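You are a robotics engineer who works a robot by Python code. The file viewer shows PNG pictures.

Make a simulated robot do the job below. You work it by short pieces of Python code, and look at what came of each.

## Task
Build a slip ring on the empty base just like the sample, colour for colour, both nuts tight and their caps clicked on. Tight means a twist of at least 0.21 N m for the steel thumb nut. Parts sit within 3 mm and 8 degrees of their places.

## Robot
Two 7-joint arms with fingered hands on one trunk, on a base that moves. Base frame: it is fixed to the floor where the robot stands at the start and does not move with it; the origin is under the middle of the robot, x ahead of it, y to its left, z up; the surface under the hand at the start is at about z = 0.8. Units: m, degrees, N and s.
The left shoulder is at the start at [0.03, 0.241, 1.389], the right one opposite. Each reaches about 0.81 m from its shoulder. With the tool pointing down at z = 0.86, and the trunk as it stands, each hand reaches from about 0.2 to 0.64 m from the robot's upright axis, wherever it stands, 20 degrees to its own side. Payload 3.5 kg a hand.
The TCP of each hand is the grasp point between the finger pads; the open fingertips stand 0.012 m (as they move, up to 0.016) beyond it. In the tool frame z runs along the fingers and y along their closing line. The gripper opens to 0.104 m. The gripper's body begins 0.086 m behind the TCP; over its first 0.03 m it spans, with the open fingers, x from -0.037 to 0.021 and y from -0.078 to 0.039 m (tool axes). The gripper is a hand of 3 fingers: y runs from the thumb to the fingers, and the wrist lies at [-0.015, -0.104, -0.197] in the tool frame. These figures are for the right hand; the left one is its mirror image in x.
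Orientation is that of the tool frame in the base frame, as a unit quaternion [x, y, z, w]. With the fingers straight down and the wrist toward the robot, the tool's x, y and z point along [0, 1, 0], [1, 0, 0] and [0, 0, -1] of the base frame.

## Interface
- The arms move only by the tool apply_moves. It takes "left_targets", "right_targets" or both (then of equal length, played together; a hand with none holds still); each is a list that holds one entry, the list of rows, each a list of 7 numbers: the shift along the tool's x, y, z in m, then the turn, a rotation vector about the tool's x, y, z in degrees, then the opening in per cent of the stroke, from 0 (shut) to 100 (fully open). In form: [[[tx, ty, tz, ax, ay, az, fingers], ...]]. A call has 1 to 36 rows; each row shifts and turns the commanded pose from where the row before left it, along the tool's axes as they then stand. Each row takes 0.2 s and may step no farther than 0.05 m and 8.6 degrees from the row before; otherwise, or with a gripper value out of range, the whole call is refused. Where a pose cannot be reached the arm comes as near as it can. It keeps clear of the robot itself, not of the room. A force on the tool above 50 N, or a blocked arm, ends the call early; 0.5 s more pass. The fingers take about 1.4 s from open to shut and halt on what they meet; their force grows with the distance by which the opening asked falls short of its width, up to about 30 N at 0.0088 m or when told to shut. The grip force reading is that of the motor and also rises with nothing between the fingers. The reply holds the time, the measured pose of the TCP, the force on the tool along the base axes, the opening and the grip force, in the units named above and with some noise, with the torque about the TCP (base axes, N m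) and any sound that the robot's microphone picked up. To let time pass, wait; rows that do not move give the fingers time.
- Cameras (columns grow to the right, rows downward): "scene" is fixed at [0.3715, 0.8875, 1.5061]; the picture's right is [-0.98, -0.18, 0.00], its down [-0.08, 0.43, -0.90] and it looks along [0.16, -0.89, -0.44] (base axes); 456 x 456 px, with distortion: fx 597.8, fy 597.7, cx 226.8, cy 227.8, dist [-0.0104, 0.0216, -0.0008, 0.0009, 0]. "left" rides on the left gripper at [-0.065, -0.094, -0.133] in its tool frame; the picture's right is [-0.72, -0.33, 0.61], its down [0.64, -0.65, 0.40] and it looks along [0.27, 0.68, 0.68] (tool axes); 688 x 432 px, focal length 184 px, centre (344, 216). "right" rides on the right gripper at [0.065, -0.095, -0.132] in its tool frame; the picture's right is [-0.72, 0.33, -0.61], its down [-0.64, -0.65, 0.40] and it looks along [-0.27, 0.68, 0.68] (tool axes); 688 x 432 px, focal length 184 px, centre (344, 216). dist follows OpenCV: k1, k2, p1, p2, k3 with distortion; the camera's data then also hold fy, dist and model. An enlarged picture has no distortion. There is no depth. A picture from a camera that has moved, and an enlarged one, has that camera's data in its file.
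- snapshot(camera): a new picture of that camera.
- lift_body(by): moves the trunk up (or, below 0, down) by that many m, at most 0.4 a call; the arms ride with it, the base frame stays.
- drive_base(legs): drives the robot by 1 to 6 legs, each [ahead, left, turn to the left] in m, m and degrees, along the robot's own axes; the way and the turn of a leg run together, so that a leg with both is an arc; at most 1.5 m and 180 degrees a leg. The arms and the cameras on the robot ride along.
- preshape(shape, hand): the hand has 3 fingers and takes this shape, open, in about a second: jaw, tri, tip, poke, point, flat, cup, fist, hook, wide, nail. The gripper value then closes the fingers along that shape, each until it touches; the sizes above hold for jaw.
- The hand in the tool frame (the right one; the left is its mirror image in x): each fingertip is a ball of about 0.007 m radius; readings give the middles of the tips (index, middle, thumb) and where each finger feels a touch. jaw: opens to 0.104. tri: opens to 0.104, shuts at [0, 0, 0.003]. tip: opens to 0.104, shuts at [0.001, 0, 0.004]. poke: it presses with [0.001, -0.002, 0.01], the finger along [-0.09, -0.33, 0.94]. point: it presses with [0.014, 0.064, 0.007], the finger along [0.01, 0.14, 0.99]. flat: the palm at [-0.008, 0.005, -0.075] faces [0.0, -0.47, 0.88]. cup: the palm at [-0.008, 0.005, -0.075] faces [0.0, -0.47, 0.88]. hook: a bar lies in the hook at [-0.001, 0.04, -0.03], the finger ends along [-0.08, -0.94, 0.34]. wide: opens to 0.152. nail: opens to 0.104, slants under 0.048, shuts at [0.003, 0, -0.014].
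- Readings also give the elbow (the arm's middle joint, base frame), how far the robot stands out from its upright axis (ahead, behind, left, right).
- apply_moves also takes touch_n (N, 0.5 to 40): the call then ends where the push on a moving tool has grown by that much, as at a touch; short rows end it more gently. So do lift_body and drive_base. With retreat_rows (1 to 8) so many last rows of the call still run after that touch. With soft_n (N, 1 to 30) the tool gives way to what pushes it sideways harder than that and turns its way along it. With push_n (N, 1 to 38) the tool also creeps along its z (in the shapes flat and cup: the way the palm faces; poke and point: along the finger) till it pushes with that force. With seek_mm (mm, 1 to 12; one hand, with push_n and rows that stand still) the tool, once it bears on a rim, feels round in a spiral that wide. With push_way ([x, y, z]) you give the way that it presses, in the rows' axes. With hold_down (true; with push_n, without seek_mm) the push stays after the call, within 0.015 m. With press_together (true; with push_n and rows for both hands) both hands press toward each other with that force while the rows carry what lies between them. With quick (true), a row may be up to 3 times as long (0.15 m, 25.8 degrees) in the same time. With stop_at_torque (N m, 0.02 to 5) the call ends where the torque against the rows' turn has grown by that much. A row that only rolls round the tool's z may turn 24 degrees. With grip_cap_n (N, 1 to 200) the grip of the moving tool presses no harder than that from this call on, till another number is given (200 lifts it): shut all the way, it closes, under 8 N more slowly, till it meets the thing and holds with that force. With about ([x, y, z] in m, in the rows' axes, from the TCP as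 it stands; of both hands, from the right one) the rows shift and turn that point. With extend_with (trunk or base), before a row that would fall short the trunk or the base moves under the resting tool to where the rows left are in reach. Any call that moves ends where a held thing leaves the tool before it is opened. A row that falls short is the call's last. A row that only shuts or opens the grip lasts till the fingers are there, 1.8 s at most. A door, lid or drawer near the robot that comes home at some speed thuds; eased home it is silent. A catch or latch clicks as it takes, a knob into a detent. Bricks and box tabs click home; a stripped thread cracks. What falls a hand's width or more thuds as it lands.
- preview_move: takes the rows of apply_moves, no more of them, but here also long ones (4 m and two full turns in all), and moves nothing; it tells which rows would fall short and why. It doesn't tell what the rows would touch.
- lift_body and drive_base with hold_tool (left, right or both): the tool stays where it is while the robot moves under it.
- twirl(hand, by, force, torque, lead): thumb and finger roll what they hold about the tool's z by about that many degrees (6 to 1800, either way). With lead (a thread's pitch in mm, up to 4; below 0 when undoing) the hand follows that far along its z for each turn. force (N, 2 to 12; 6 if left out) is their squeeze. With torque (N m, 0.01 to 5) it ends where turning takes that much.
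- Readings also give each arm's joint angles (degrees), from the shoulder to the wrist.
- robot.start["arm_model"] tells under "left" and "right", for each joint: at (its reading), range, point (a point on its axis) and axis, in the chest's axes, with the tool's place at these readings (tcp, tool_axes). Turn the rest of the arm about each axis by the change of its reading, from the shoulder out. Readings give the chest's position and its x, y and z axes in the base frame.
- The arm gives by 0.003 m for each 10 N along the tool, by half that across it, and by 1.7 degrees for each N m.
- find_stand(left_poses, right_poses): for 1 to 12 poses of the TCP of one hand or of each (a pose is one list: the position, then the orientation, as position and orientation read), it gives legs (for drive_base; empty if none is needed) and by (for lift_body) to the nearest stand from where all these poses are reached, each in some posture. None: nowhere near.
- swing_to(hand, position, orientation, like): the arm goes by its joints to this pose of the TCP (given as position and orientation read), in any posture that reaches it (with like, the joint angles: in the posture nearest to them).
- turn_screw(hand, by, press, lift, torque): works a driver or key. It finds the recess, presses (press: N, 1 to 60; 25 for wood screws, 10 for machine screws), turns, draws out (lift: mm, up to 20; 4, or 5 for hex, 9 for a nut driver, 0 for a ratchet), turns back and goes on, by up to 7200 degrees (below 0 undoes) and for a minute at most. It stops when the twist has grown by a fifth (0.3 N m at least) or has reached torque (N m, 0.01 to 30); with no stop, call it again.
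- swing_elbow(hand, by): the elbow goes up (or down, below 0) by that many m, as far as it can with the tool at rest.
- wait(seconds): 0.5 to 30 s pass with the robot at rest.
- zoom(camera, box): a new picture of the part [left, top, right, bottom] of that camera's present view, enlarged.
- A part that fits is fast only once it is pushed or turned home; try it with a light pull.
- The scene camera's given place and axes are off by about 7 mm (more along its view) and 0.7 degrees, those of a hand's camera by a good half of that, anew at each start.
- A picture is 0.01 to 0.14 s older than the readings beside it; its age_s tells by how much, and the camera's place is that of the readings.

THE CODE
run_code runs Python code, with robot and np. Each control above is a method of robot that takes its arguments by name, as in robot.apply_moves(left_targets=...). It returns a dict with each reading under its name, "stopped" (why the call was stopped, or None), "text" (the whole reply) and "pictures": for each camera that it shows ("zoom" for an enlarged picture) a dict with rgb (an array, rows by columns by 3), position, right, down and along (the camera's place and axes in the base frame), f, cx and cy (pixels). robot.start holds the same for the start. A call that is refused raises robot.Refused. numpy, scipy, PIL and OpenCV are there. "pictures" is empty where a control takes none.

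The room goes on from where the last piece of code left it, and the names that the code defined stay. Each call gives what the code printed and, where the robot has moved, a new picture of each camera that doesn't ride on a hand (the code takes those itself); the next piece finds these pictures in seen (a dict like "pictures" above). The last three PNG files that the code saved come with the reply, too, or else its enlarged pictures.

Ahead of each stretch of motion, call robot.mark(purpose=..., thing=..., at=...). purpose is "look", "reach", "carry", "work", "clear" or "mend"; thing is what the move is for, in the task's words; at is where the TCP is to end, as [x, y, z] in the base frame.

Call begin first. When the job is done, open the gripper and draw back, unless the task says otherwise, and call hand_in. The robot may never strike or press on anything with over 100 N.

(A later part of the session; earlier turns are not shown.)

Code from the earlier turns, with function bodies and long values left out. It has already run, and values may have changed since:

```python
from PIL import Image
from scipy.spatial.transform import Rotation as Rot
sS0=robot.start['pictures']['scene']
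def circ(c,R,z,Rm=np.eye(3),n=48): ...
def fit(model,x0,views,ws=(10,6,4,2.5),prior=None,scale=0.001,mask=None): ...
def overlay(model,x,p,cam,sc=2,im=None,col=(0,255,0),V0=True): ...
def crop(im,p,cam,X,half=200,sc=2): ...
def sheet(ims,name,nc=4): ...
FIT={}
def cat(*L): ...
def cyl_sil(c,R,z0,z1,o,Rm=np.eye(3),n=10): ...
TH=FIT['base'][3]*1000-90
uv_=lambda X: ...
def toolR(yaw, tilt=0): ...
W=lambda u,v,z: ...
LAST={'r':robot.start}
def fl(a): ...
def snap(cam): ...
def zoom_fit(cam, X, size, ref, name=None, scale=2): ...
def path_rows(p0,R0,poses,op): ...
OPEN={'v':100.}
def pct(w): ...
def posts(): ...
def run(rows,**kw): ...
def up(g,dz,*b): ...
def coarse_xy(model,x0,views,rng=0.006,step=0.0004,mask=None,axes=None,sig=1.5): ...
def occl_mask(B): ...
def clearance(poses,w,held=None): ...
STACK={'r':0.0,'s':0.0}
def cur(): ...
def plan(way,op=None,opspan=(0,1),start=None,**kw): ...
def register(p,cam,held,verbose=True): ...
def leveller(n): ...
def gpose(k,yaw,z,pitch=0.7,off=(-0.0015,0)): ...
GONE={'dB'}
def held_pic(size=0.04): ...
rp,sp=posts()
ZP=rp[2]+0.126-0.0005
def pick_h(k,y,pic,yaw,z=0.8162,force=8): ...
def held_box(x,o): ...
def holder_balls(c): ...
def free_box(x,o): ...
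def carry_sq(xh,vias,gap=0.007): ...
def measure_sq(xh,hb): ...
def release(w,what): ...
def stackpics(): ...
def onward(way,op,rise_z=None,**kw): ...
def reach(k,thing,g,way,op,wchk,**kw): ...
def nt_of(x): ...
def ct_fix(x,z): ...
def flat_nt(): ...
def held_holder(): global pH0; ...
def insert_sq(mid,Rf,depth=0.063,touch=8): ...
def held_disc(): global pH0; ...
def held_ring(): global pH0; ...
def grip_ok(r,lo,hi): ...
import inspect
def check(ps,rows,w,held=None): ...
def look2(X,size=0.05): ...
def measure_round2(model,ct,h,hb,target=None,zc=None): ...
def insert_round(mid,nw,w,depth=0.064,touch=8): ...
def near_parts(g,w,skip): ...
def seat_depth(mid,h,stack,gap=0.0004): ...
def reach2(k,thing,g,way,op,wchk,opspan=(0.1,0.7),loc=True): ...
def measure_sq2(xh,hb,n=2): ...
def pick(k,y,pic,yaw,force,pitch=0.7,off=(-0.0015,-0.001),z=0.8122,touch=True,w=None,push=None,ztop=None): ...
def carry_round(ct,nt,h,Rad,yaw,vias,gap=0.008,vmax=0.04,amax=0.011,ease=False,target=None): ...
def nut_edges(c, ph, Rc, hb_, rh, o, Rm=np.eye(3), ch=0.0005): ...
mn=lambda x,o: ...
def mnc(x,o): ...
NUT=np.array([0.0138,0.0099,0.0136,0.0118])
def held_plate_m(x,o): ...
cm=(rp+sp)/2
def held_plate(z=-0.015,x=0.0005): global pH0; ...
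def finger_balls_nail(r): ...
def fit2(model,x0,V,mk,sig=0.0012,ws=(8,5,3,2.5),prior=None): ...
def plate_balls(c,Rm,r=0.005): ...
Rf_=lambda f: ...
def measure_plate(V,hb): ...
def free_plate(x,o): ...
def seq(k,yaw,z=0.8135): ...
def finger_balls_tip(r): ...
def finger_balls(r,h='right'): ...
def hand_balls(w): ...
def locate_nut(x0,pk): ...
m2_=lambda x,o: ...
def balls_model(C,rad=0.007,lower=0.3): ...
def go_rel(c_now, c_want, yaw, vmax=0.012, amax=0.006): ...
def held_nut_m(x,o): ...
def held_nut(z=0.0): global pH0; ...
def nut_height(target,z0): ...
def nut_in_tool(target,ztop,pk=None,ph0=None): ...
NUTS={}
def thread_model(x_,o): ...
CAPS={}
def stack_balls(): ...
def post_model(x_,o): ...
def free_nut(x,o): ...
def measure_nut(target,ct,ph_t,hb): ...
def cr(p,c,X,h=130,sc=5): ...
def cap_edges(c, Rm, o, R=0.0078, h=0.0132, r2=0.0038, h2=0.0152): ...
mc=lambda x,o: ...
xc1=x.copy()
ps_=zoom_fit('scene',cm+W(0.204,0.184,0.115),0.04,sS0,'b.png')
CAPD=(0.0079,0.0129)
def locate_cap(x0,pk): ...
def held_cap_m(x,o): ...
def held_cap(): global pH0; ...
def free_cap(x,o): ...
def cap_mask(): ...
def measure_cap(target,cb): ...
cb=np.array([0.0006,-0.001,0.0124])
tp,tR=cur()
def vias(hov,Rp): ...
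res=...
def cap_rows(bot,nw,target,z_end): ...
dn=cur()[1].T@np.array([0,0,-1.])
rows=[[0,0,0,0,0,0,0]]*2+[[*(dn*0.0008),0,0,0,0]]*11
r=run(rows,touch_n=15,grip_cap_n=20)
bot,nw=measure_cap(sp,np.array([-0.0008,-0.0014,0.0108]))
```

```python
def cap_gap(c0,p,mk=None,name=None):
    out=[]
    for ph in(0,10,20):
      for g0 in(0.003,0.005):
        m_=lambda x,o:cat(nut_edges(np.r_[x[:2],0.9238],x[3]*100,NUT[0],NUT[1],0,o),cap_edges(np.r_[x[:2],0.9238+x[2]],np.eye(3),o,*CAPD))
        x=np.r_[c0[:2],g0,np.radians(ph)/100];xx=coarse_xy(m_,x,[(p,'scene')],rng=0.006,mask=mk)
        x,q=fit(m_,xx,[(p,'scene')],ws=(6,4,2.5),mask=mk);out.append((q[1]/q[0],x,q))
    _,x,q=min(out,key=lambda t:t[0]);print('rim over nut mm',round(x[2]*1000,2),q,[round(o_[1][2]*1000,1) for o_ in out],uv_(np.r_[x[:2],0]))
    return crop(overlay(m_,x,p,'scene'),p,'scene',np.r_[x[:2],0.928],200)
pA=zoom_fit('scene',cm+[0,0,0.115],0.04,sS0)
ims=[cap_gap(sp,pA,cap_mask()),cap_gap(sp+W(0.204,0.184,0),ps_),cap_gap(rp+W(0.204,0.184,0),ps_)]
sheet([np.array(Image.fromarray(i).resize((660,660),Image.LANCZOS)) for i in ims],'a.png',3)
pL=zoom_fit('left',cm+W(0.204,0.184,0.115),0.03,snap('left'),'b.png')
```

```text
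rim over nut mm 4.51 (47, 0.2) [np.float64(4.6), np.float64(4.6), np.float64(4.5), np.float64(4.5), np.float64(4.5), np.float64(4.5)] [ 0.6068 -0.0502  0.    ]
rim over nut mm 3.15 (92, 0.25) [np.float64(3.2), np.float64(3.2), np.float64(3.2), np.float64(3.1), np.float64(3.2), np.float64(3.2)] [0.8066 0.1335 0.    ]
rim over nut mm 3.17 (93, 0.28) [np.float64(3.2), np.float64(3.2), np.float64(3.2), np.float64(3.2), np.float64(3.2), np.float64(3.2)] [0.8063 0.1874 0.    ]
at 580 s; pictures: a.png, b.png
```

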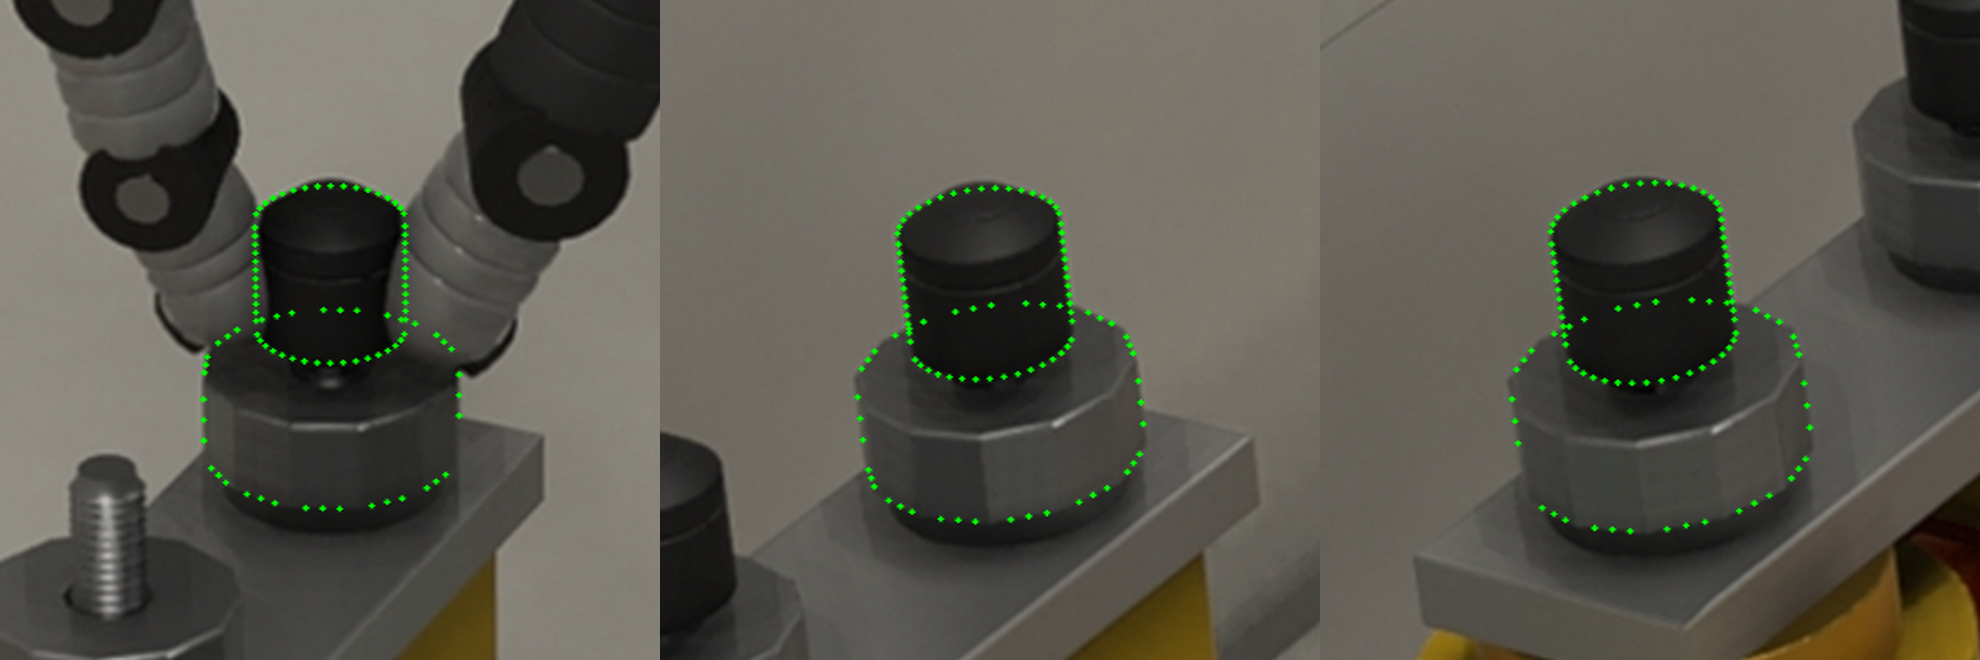

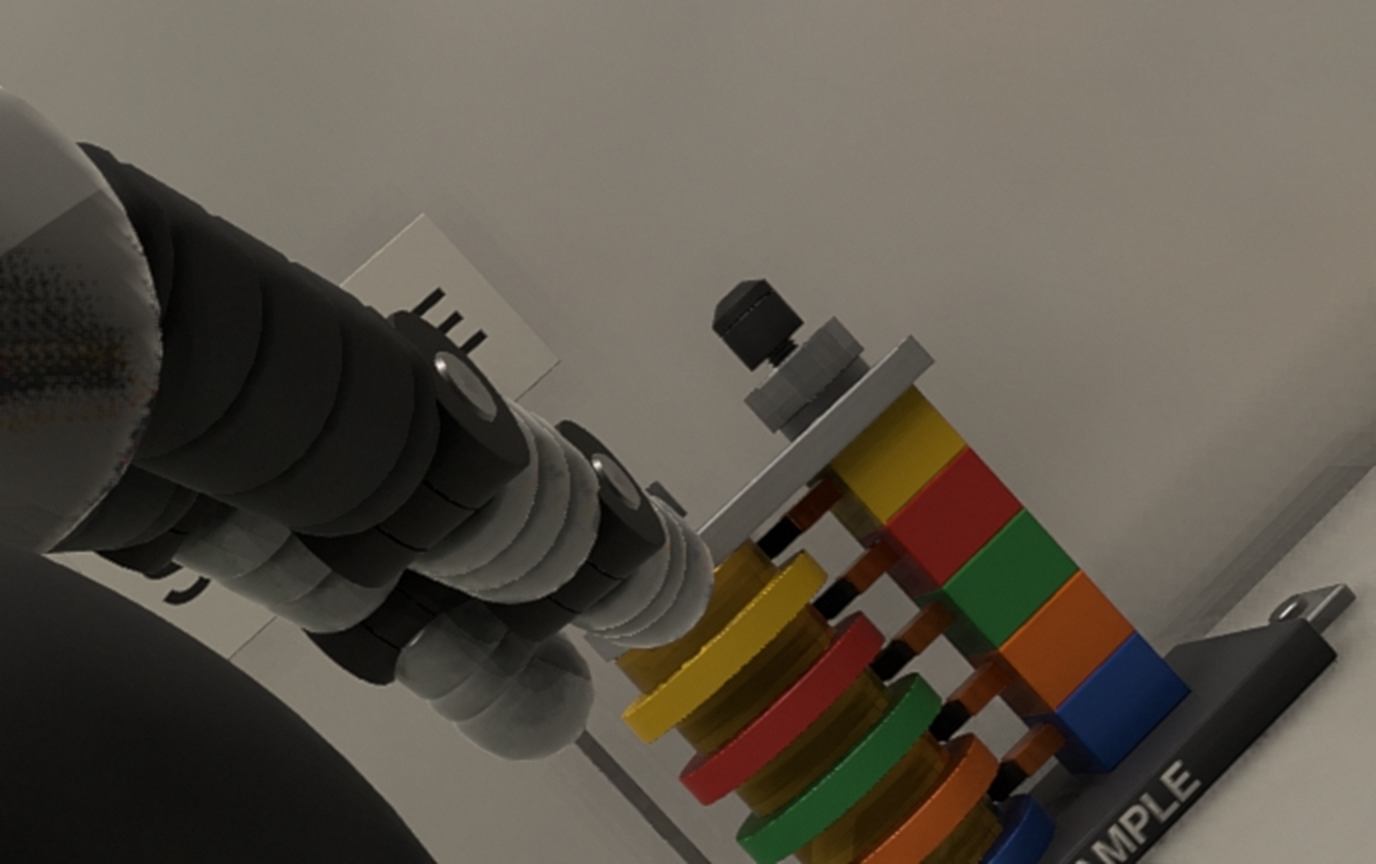

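```python
dn=cur()[1].T@np.array([0,0,-1.])
r=run([[0,0,0,0,0,0,0]]+[[*(dn*0.0008),0,0,0,0]]*6,touch_n=9,grip_cap_n=200);print(r['text'].split('chest axes')[1])
pA=zoom_fit('scene',cm+[0,0,0.115],0.04,sS0)
Image.fromarray(cap_gap(sp,pA,cap_mask())).resize((800,800),Image.LANCZOS).save('a.png')
zoom_fit('left',np.r_[sp[:2],0.93],0.02,snap('left'),'b.png');
```

```text
t 581.6 stop: stopped in row 7 (right hand): the force on the tool changed by as much as was asked; the commanded pose now lies on the row's line, as far along as the tool got | uvz [ 0.6062 -0.0501  0.9371] yaw 19.78 lean [4.08 1.61] F [-1.7, -1.8, 3.1] T [-0.01, 0.02, -0.04] open 0.0063 grip 30.3
   tips [[0.0013, 0.0107, 0.0053], [-0.0091, -0.0026, -0.058], [0.0, -0.0125, 0.0025]] q [-0.4, 18.9, -43.4, 113.6, -10.9, -64.3, 36.6] chest [0.2518, -0.0747, 1.4039]
    {'right_touch': [[0.001, 0.0074, 0.0042], None, [0.0, -0.0071, 0.0017]], "right joints allow a turn about the tool's z of": [40.0, -260.0], 'stopped in row 7 (right hand)': "the force on the tool changed by as much as was asked; the commanded pose now lies on the row's line, as far along as the tool got"}
: [[0.9866, -0.1615, -0.0228], [0.1615, 0.9869, 0.0002], [0.0224, -0.0039, 0.9997]]
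stopped in row 7 (right hand): the force on the tool changed by as much as was asked; the commanded pose now lies on the row's line, as far along as the tool got
rim over nut mm 4.53 (44, 0.18) [np.float64(4.5), np.float64(4.5), np.float64(4.5), np.float64(4.5), np.float64(4.5), np.float64(4.5)] [ 0.6069 -0.0503  0.    ]
at 582 s; pictures: scene, a.png, b.png
```

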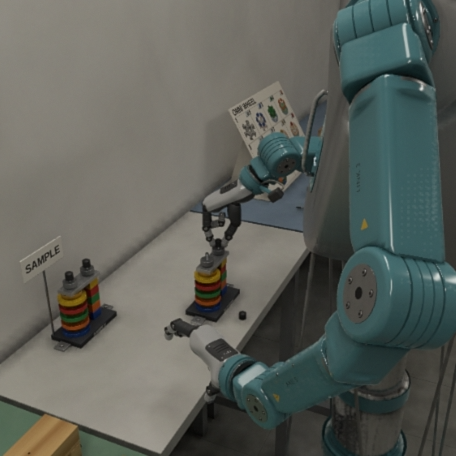

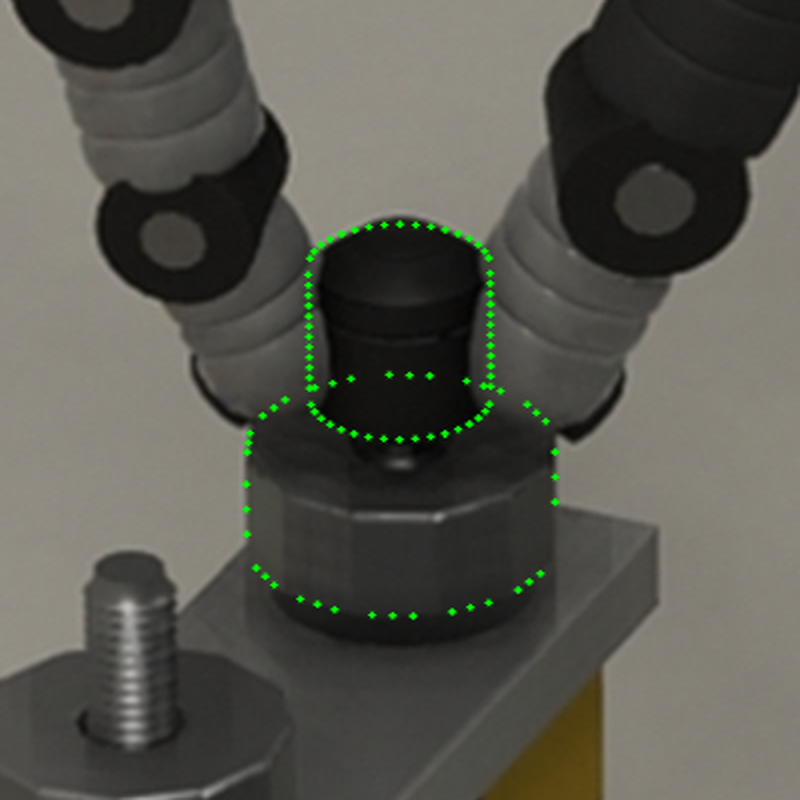

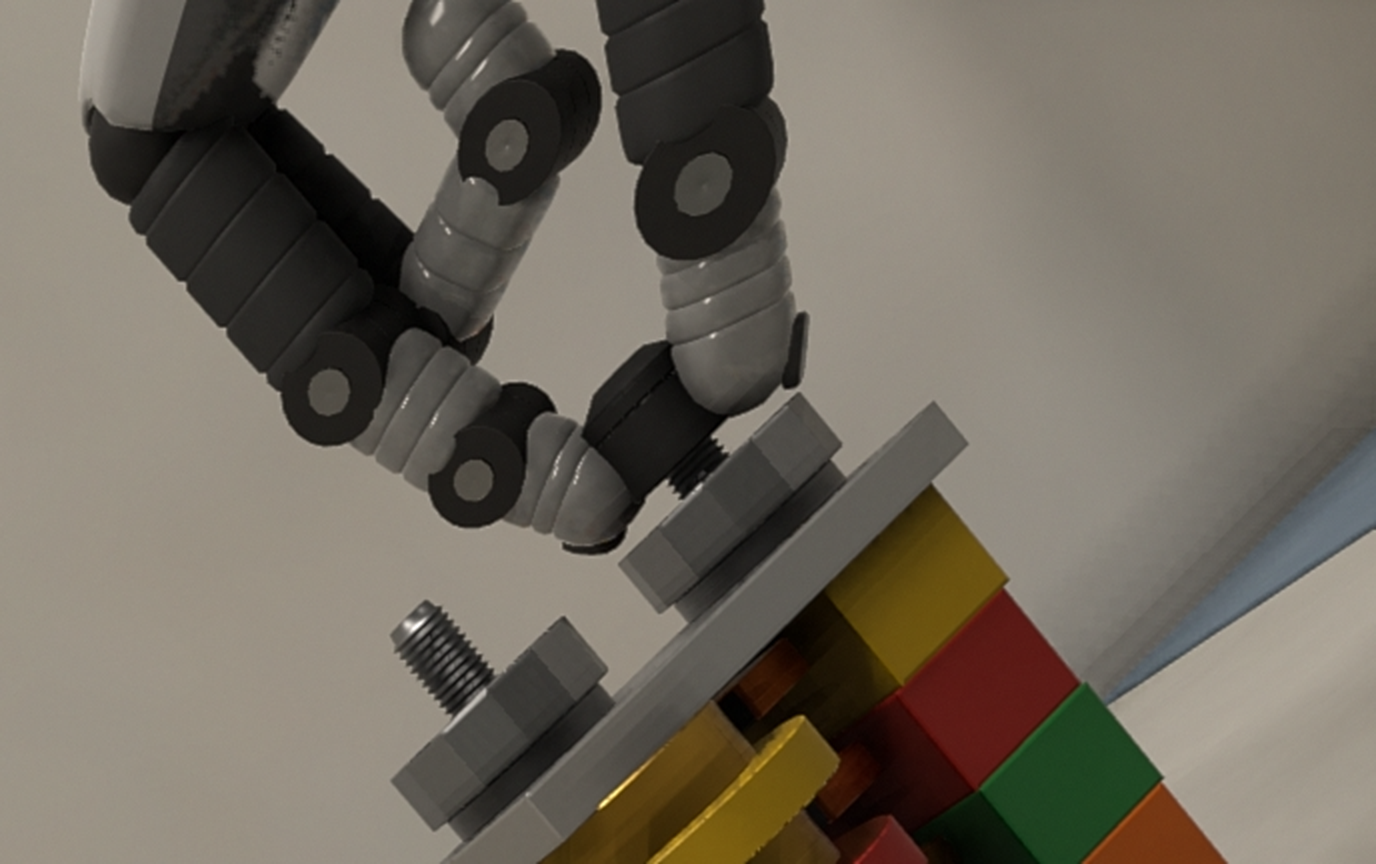

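```python
dn=cur()[1].T@np.array([0,0,-1.])
r=run([[*(-dn*0.0013),0,0,0,0]]*2+[[0,0,0,0,0,0,0]]*2,grip_cap_n=12);print(r['text'].split('chest axes')[1])
pA=zoom_fit('scene',cm+[0,0,0.115],0.04,sS0);cap_gap(sp,pA,cap_mask());
```

```text
t 582.9 stop: None | uvz [ 0.6075 -0.0474  0.9364] yaw 20.02 lean [4.08 1.87] F [-0.3, 2.5, 0.6] T [-0.01, -0.01, 0.01] open 0.0072 grip 12.3
   tips [[0.002, 0.0098, 0.004], [-0.0091, -0.0026, -0.058], [-0.0014, -0.0136, 0.0029]] q [-0.4, 18.9, -43.4, 113.7, -10.6, -64.3, 36.5] chest [0.2528, -0.0735, 1.4039]
    {'left_mean force': [0.17, 0.15, -0.08], 'right_mean force': [-0.78, 2.49, -0.75], 'right_touch': [[0.0011, 0.0054, 0.0036], None, [-0.0012, -0.0077, 0.0032]], "right joints allow a turn about the tool's z of": [40.0, -260.0]}
: [[0.9866, -0.1615, -0.0233], [0.1615, 0.9869, -0.0002], [0.023, -0.0035, 0.9997]]
rim over nut mm 4.52 (46, 0.21) [np.float64(4.6), np.float64(4.6), np.float64(4.6), np.float64(4.5), np.float64(4.6), np.float64(4.6)] [ 0.6069 -0.0503  0.    ]
at 583 s; pictures: scene, 2041_zoom.png
```

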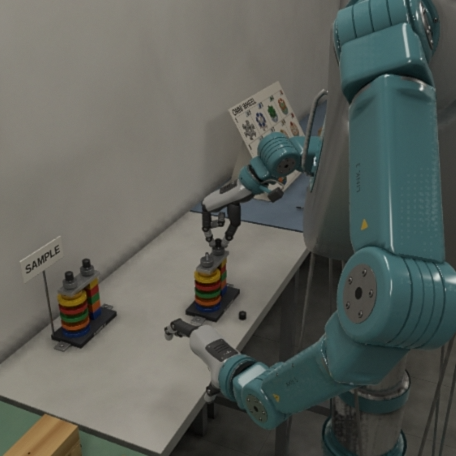

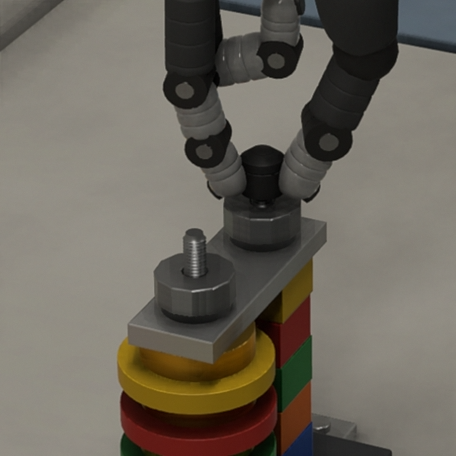

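```python
r=run([[*(-dn*0.0013),0,0,0,0]]+[[0,0,0,0,0,0,0]]*2);print(r['text'].split('chest axes')[1])
pA=zoom_fit('scene',cm+[0,0,0.115],0.04,sS0);Image.fromarray(cap_gap(sp,pA,cap_mask())).save('a.png')
# way to the other cap
k='cap1';FIT[k][:2]=xc1[:2];STACK['r']=STACK['s']=0.112
def try_yaw(yaw):
    g=gpose(k,yaw,0.8135,pitch=0,off=(0.0005,-0.0006))
    way=[(g[0]+W(0.004,-0.006,0)+[0,0,0.966-g[0][2]],toolR(TH+yaw*0.85),0.03),up(g,0.09,0.03),up(g,0.023)]
    return g,way
for yaw in(20,35,50,65,80):
    g,way=try_yaw(yaw);ps,rows=onward(way+[up(g,0)],0.028,rise_z=0.966);print(yaw,end=' ');check(ps,rows,0.03)
```

```text
t 583.8 stop: None | uvz [ 0.6066 -0.0474  0.9389] yaw 19.78 lean [3.98 1.66] F [0.7, 3.5, -2.7] T [-0.02, 0.03, 0.03] open 0.0079 grip 12.1
   tips [[0.0023, 0.0106, 0.0046], [-0.0084, -0.0037, -0.058], [-0.0007, -0.013, 0.0031]] q [-0.4, 18.9, -43.4, 113.9, -10.7, -64.6, 36.4] chest [0.2531, -0.0735, 1.4039]
    {'left_mean force': [0.01, 0.15, -0.11], 'right_mean force': [0.92, 1.89, -2.92], 'right_touch': [[0.001, 0.0058, 0.004], None, [-0.0004, -0.0086, 0.0031]], "right joints allow a turn about the tool's z of": [40.0, -260.0]}
: [[0.9866, -0.1615, -0.0235], [0.1616, 0.9869, -0.0003], [0.0233, -0.0036, 0.9997]]
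rim over nut mm 4.59 (42, 0.22) [np.float64(4.6), np.float64(4.6), np.float64(4.6), np.float64(4.6), np.float64(4.6), np.float64(4.6)] [ 0.607  -0.0503  0.    ]
20 10 rows; clear {'rp': 24, 'sp': 5, 'stack': 5, 'stack_s': 10} from 1 | every row is in reach
35 10 rows; clear {'rp': 23, 'sp': 5, 'stack': 4, 'stack_s': 10} from 1 | every row is in reach
50 10 rows; clear {'rp': 22, 'sp': 6, 'stack': 7, 'stack_s': 12} from 1 | every row is in reach
65 12 rows; clear {'rp': 22, 'sp': 5, 'stack': 12, 'stack_s': 11} from 1 | every row is in reach
80 14 rows; clear {'rp': 22, 'sp': 5, 'stack': 17, 'stack_s': 11} from 1 | every row is in reach
at 584 s; pictures: scene, a.png
```

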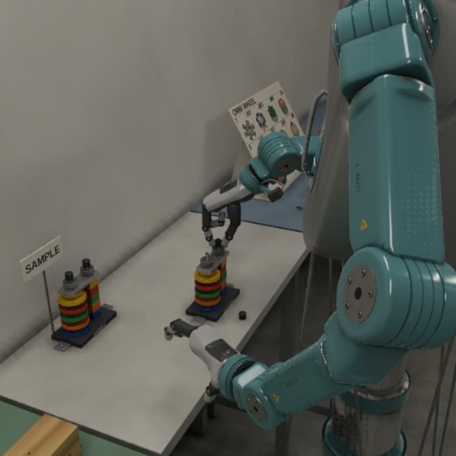

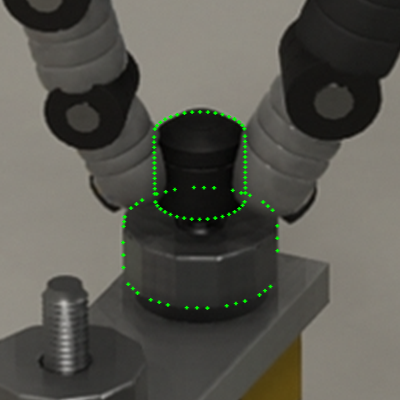

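```python
src=inspect.getsource(clearance).replace("('sp',sp,0.008,0.126)","('sp',sp,0.008,0.133)");exec(src)
r=release(0.029,'cap');CAPS['s']=1
yaw=68;g=gpose(k,yaw,0.8135,pitch=0,off=(0.0005,-0.0006));tp,tR=cur()
way=[(np.r_[tp[:2],0.969],tR,0.012),(g[0]+W(0.004,-0.006,0)+[0,0,0.966-g[0][2]],toolR(TH+yaw*0.9),0.03),up(g,0.09,0.03),up(g,0.023)]
ps,rows=plan(way,op=pct(0.029))
if check(ps,rows,0.029):
    robot.mark(purpose='reach',thing='cap',at=fl(g[0]));r=run(rows)
    pk=zoom_fit('right',xc1[:3]+[0,0,0.007],0.025,snap('right'));cC=locate_cap(xc1,pk)
```

```text
t 585.5 stop: None | uvz [ 0.6068 -0.0489  0.9399] yaw 19.87 lean [4.18 1.56] F [0.3, -0.7, 0.2] T [0.03, 0.0, 0.01] open 0.0267 grip 0.0
   tips [[-0.0001, 0.0203, 0.0039], [-0.0083, -0.0043, -0.0483], [0.0001, -0.0237, 0.0026]] q [-0.4, 18.9, -43.3, 114.0, -10.7, -64.7, 36.4] chest [0.2528, -0.0738, 1.4039]
    {'left_mean force': [-0.04, 0.06, -0.02], 'right_mean force': [-0.07, 0.5, -0.61], "right joints allow a turn about the tool's z of": [40.0, -260.0]}
12 rows; clear {'rp': 24, 'sp': 3, 'stack': 14, 'stack_s': 13} from 1 | every row is in reach
t 588.4 stop: None | uvz [0.528  0.0002 0.8351] yaw 67.78 lean [ 0.23 -0.01] F [0.0, 0.6, 0.2] T [0.0, 0.01, 0.02] open 0.0267 grip 0.1
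   tips [[-0.0001, 0.0203, 0.0039], [-0.0085, -0.0042, -0.0472], [0.0, -0.022, 0.002]] q [11.4, 23.7, -62.7, 92.6, 23.6, -39.7, -5.7] chest [0.2527, -0.0738, 1.4039]
    {"right joints allow a turn about the tool's z of": [50.0, -190.0]}
0.003 [0.0011 0.0029 0.0366] [0.5279 0.0016 0.7989] (42, 0.21)
0.0003 [0.0011 0.0028 0.0365] [0.5278 0.0016 0.799 ] (42, 0.22)
0.001 [0.0011 0.0029 0.0365] [0.5278 0.0016 0.7989] (42, 0.22)
at 588 s; pictures: scene, a.png
```

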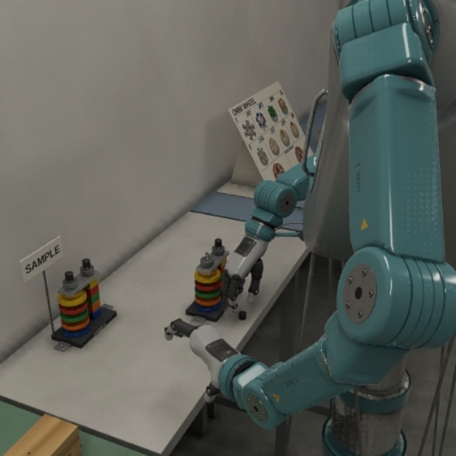

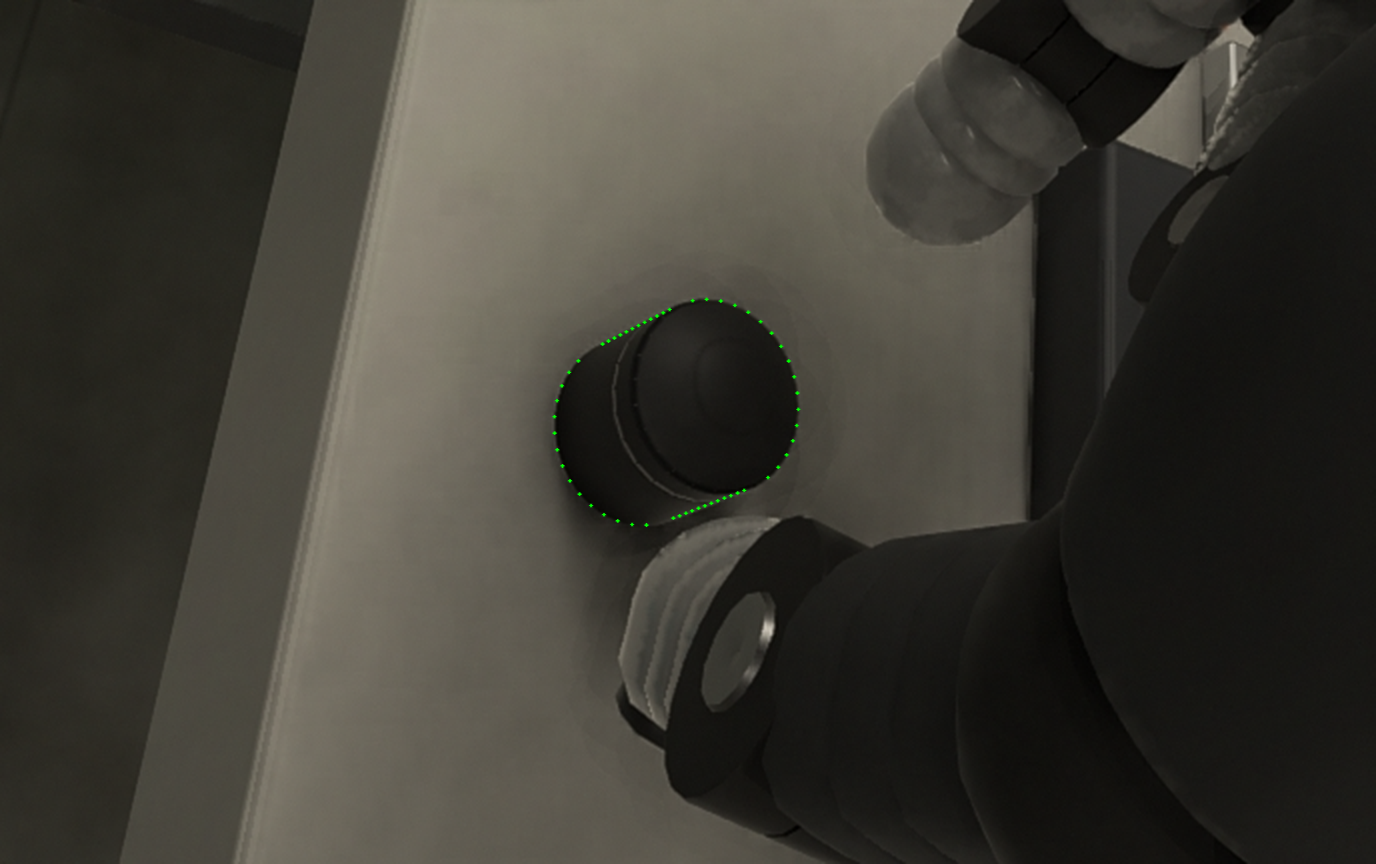

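```python
ps,rows=go_rel(cC,np.array([0.0005,-0.0008,0.0137]),68)
if check(ps,rows,0.029):
    r=run(rows);r=run([[0,0,0,0,0,0,0]]*3,grip_cap_n=6);xh=held_cap()
    zoom_fit('left',xc1[:3]+[0,0,0.01],0.03,snap('left'),'b.png');
```

```text
6 rows; clear {'stack': 15} from 0 | every row is in reach
t 590.0 stop: None | uvz [0.5296 0.0044 0.8146] yaw 68.4 lean [ 0.11 -0.12] F [-0.5, 0.4, -0.4] T [-0.02, 0.0, -0.03] open 0.0267 grip 0.1
   tips [[-0.0001, 0.0203, 0.0039], [-0.0085, -0.0042, -0.0472], [0.0, -0.022, 0.002]] q [12.2, 21.6, -63.9, 86.3, 24.8, -35.7, -7.8] chest [0.2527, -0.0738, 1.4039]
    {"right joints allow a turn about the tool's z of": [40.0, -120.0]}
t 591.5 stop: None | uvz [0.5305 0.0036 0.8132] yaw 68.4 lean [ 0.11 -0.12] F [0.2, 0.1, 0.3] T [-0.02, -0.04, 0.01] open 0.0077 grip 6.8
   tips [[0.0012, 0.01, 0.0056], [-0.0085, -0.003, -0.0529], [-0.0004, -0.0152, 0.003]] q [12.2, 21.5, -64.0, 86.1, 24.8, -35.6, -7.8] chest [0.2527, -0.0738, 1.4039]
    {'left_mean force': [-0.15, -0.06, -0.2], 'right_mean force': [-0.21, 0.13, 0.39], 'right_touch': [[0.0013, 0.0062, 0.0035], None, [0.0001, -0.0107, 0.0034]], "right joints allow a turn about the tool's z of": [40.0, -120.0]}
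in hand [ 1.45 -1.37 12.97] [-0.76  0.38] (21, 0.09)
at 592 s; pictures: scene, a.png, b.png
```

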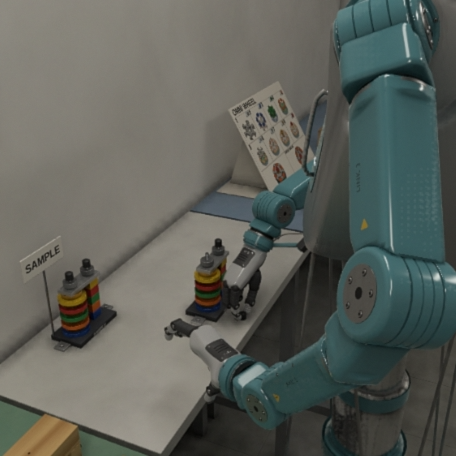

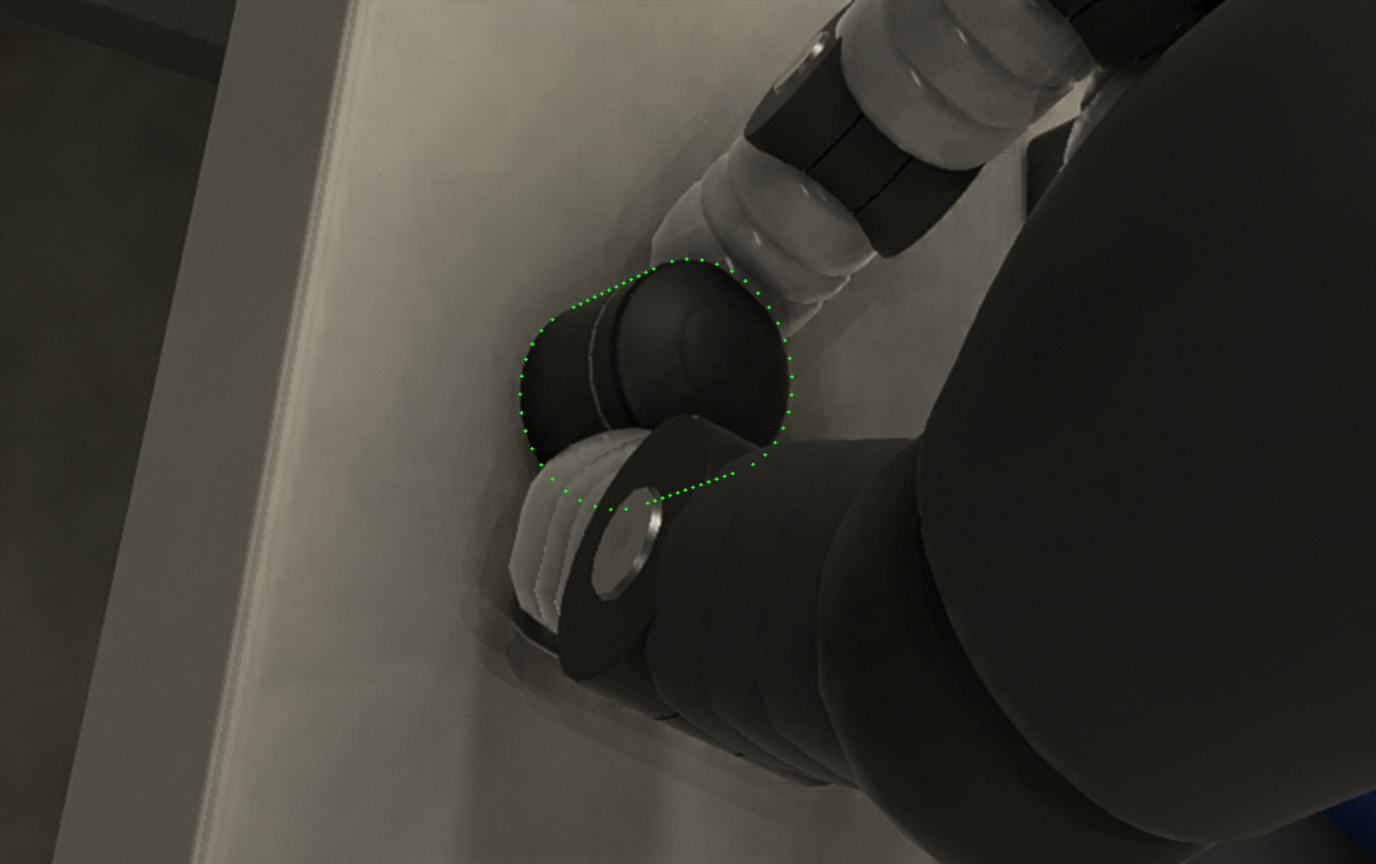

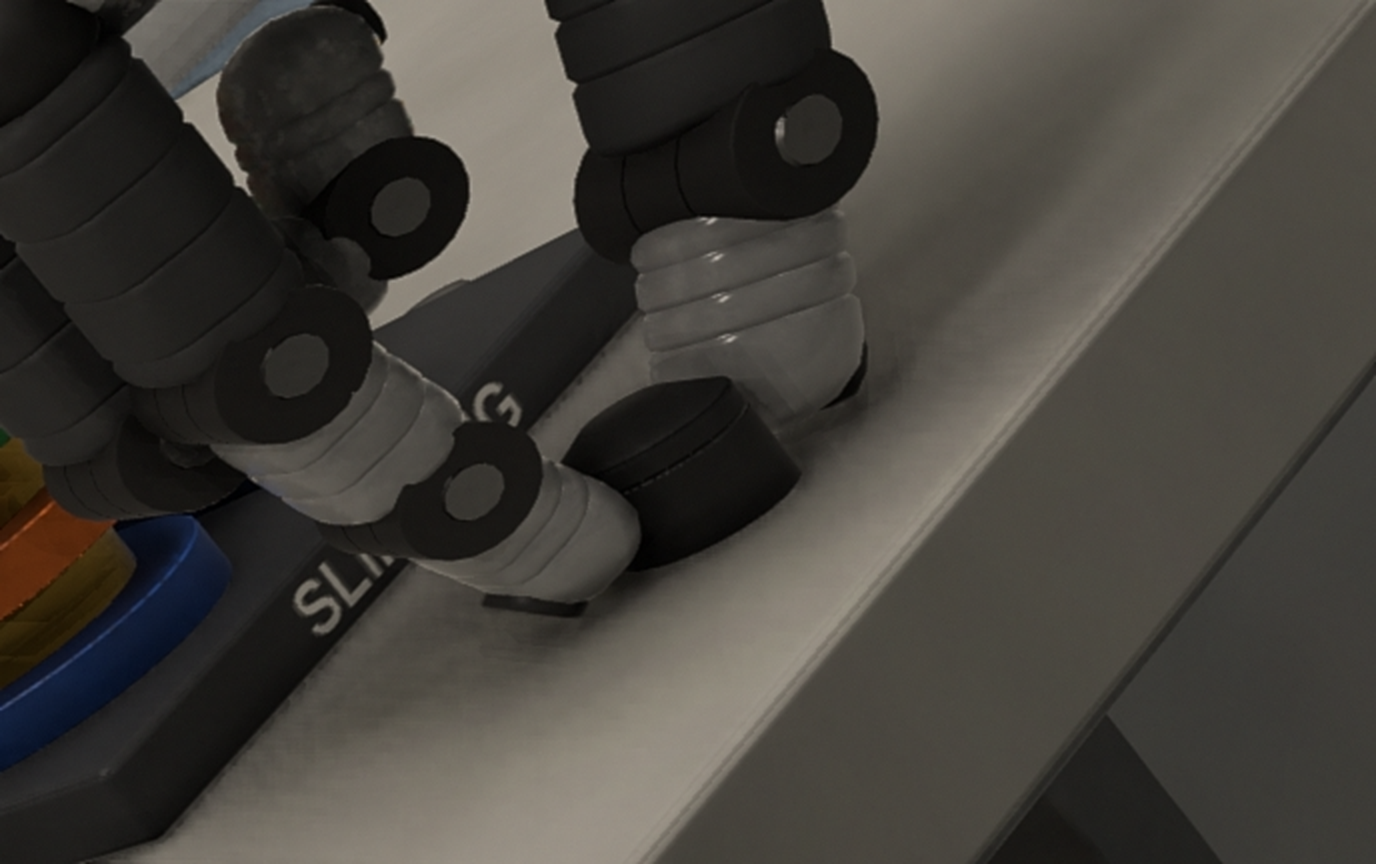

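```python
GONE.add('cap1')
cb=np.array([0.0013,-0.0018,0.013]);tp,tR=cur()
robot.mark(purpose='carry',thing='cap',at=fl(np.r_[rp[:2],0.94]))
def vias(hov,Rp):
    return [(tp+[0,0,0.08],tR,0.03),(W(0.538,0.004,hov[2]+0.010),Rot.from_matrix([tR,Rp]).mean().as_matrix(),0.03)]
res=carry_round(cb-[0,0,0.0129],np.array([0,0,-1.]),0.0129,0.0095,36,vias,gap=0.005,vmax=0.034,amax=0.008)
if res:
    r,hb=res
    if r['stopped'] is None: bot,nw=measure_cap(rp,cb)
```

```text
12 rows; clear {'rp': 5, 'sp': 30, 'stack': 16} from 4 | every row is in reach
t 594.3 stop: None | uvz [0.6089 0.0046 0.9553] yaw 35.95 lean [-0.21  0.44] F [-0.4, 0.0, -0.1] T [0.03, 0.0, 0.02] open 0.008 grip 6.1
   tips [[0.0008, 0.0101, 0.0042], [-0.0077, -0.0022, -0.059], [-0.0004, -0.0152, 0.003]] q [10.9, 16.1, -48.5, 109.7, 4.7, -68.8, 22.9] chest [0.2526, -0.0739, 1.4042]
    {'right_touch': [[0.0015, 0.0056, 0.0041], None, [0.0012, -0.009, 0.0024]], "right joints allow a turn about the tool's z of": [40.0, -210.0]}
aim [0.6085 0.0039 0.9553]
 reg scene [ 0.38  0.19 -0.04] (187, 0.72)
 reg left [ 2.64 -1.02 -0.49] (216, 0.74)
   (52, 0.3) [ 0.66 -1.18  5.78] [-0.5 -0.9]
   (52, 0.3) [ 0.66 -1.19  5.78] [-0.5 -0.9]
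   (50, 0.25) [ 0.61 -1.28  5.76] [-0.5 -0.7]
   (52, 0.26) [ 0.61 -1.22  5.77] [-0.4 -0.8]
   (52, 0.3) [ 0.66 -1.19  5.78] [-0.5 -0.9]
(50, 0.25) rim offset [ 0.61 -1.28  5.76] tilt [-0.46 -0.69] in tool [ 0.0001 -0.0031  0.0127]
at 594 s; pictures: scene, a.png
```

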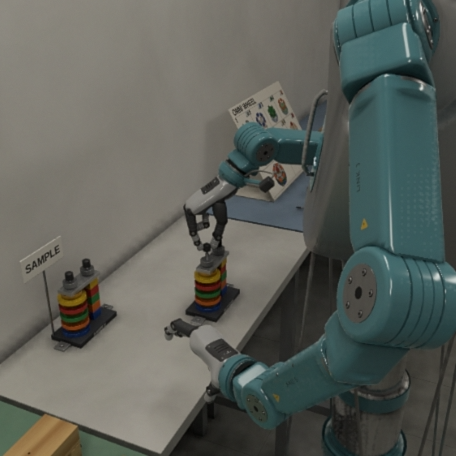

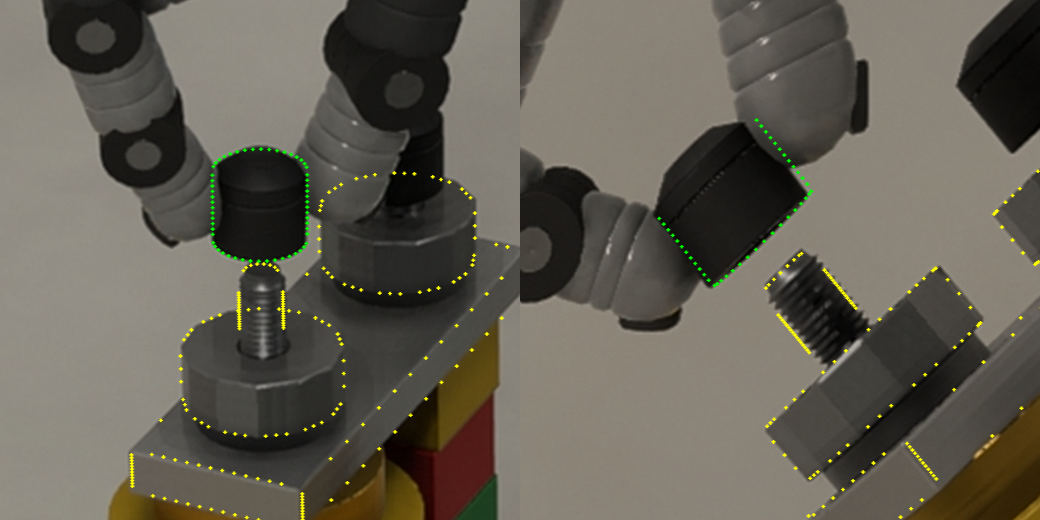

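```python
def post_model(x_,o):
    P,T,N=circ(rp,0.0029,0.1262,n=16);x=NUTS['r']
    return cat(cyl_sil(rp,0.0037,0.114,0.123,o,n=16),(P,T,(((o-P)*N).sum(1)<0)^(o[2]<P[0,2])),nut_edges(x[:3],x[3],NUT[0],NUT[1],0,o))
b1=bot.copy();bot,nw=measure_cap(rp,np.array([0.0001,-0.003,0.0127]))
if np.linalg.norm((bot-b1)[:2])<0.0012:
    bot=bot*0.7+b1*0.3
    ps,rows=cap_rows(bot,nw,rp,0.9265);print(robot.preview_move(right_targets=[rows])['text'].split('\n')[0])
    r=run(rows,touch_n=3.5);print(r['text'].split('chest axes')[1])
    pA=zoom_fit('scene',cm+[0,0,0.115],0.04,sS0);Image.fromarray(cap_gap(rp,pA,cap_mask())).resize((800,800),Image.LANCZOS).save('c.png')
    zoom_fit('left',np.r_[rp[:2],0.93],0.02,snap('left'),'b.png');
```

```text
reg scene [ 0.03  0.06 -0.05] (71, 0.26)
 reg left [ 1.21  0.24 -0.58] (84, 0.47)
   (52, 0.23) [ 0.97 -0.74  5.83] [-0.3 -1.9]
   (52, 0.23) [ 0.97 -0.74  5.83] [-0.3 -1.9]
   (52, 0.23) [ 0.97 -0.74  5.83] [-0.3 -1.9]
   (52, 0.23) [ 0.97 -0.74  5.83] [-0.3 -1.9]
   (52, 0.23) [ 0.97 -0.74  5.83] [-0.3 -1.9]
(52, 0.23) rim offset [ 0.97 -0.74  5.83] tilt [-0.34 -1.89] in tool [ 0.0003 -0.0025  0.0126]
every row is in reach
t 596.9 stop: None | uvz [0.6088 0.0053 0.9405] yaw 36.09 lean [-0.58 -1.98] F [-0.5, -1.5, 3.6] T [-0.03, -0.04, 0.01] open 0.011 grip 5.4
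   tips [[0.0008, 0.0101, 0.0042], [-0.0077, -0.0022, -0.059], [0.0014, -0.0146, 0.0031]] q [11.2, 14.7, -49.6, 106.5, 3.0, -68.7, 22.8] chest [0.2526, -0.0739, 1.4042]
    {'right_touch': [[0.0014, 0.0058, 0.0025], None, [0.0013, -0.0102, 0.0018]], "right joints allow a turn about the tool's z of": [40.0, -200.0]}
: [[0.9866, -0.1615, -0.0231], [0.1616, 0.9869, 0.0001], [0.0228, -0.0039, 0.9997]]
rim over nut mm 6.0 (52, 0.21) [np.float64(5.5), np.float64(6.0), np.float64(6.0), np.float64(6.0), np.float64(5.9), np.float64(6.1)] [0.6061 0.0046 0.    ]
at 597 s; pictures: scene, a.png, c.png, b.png
```

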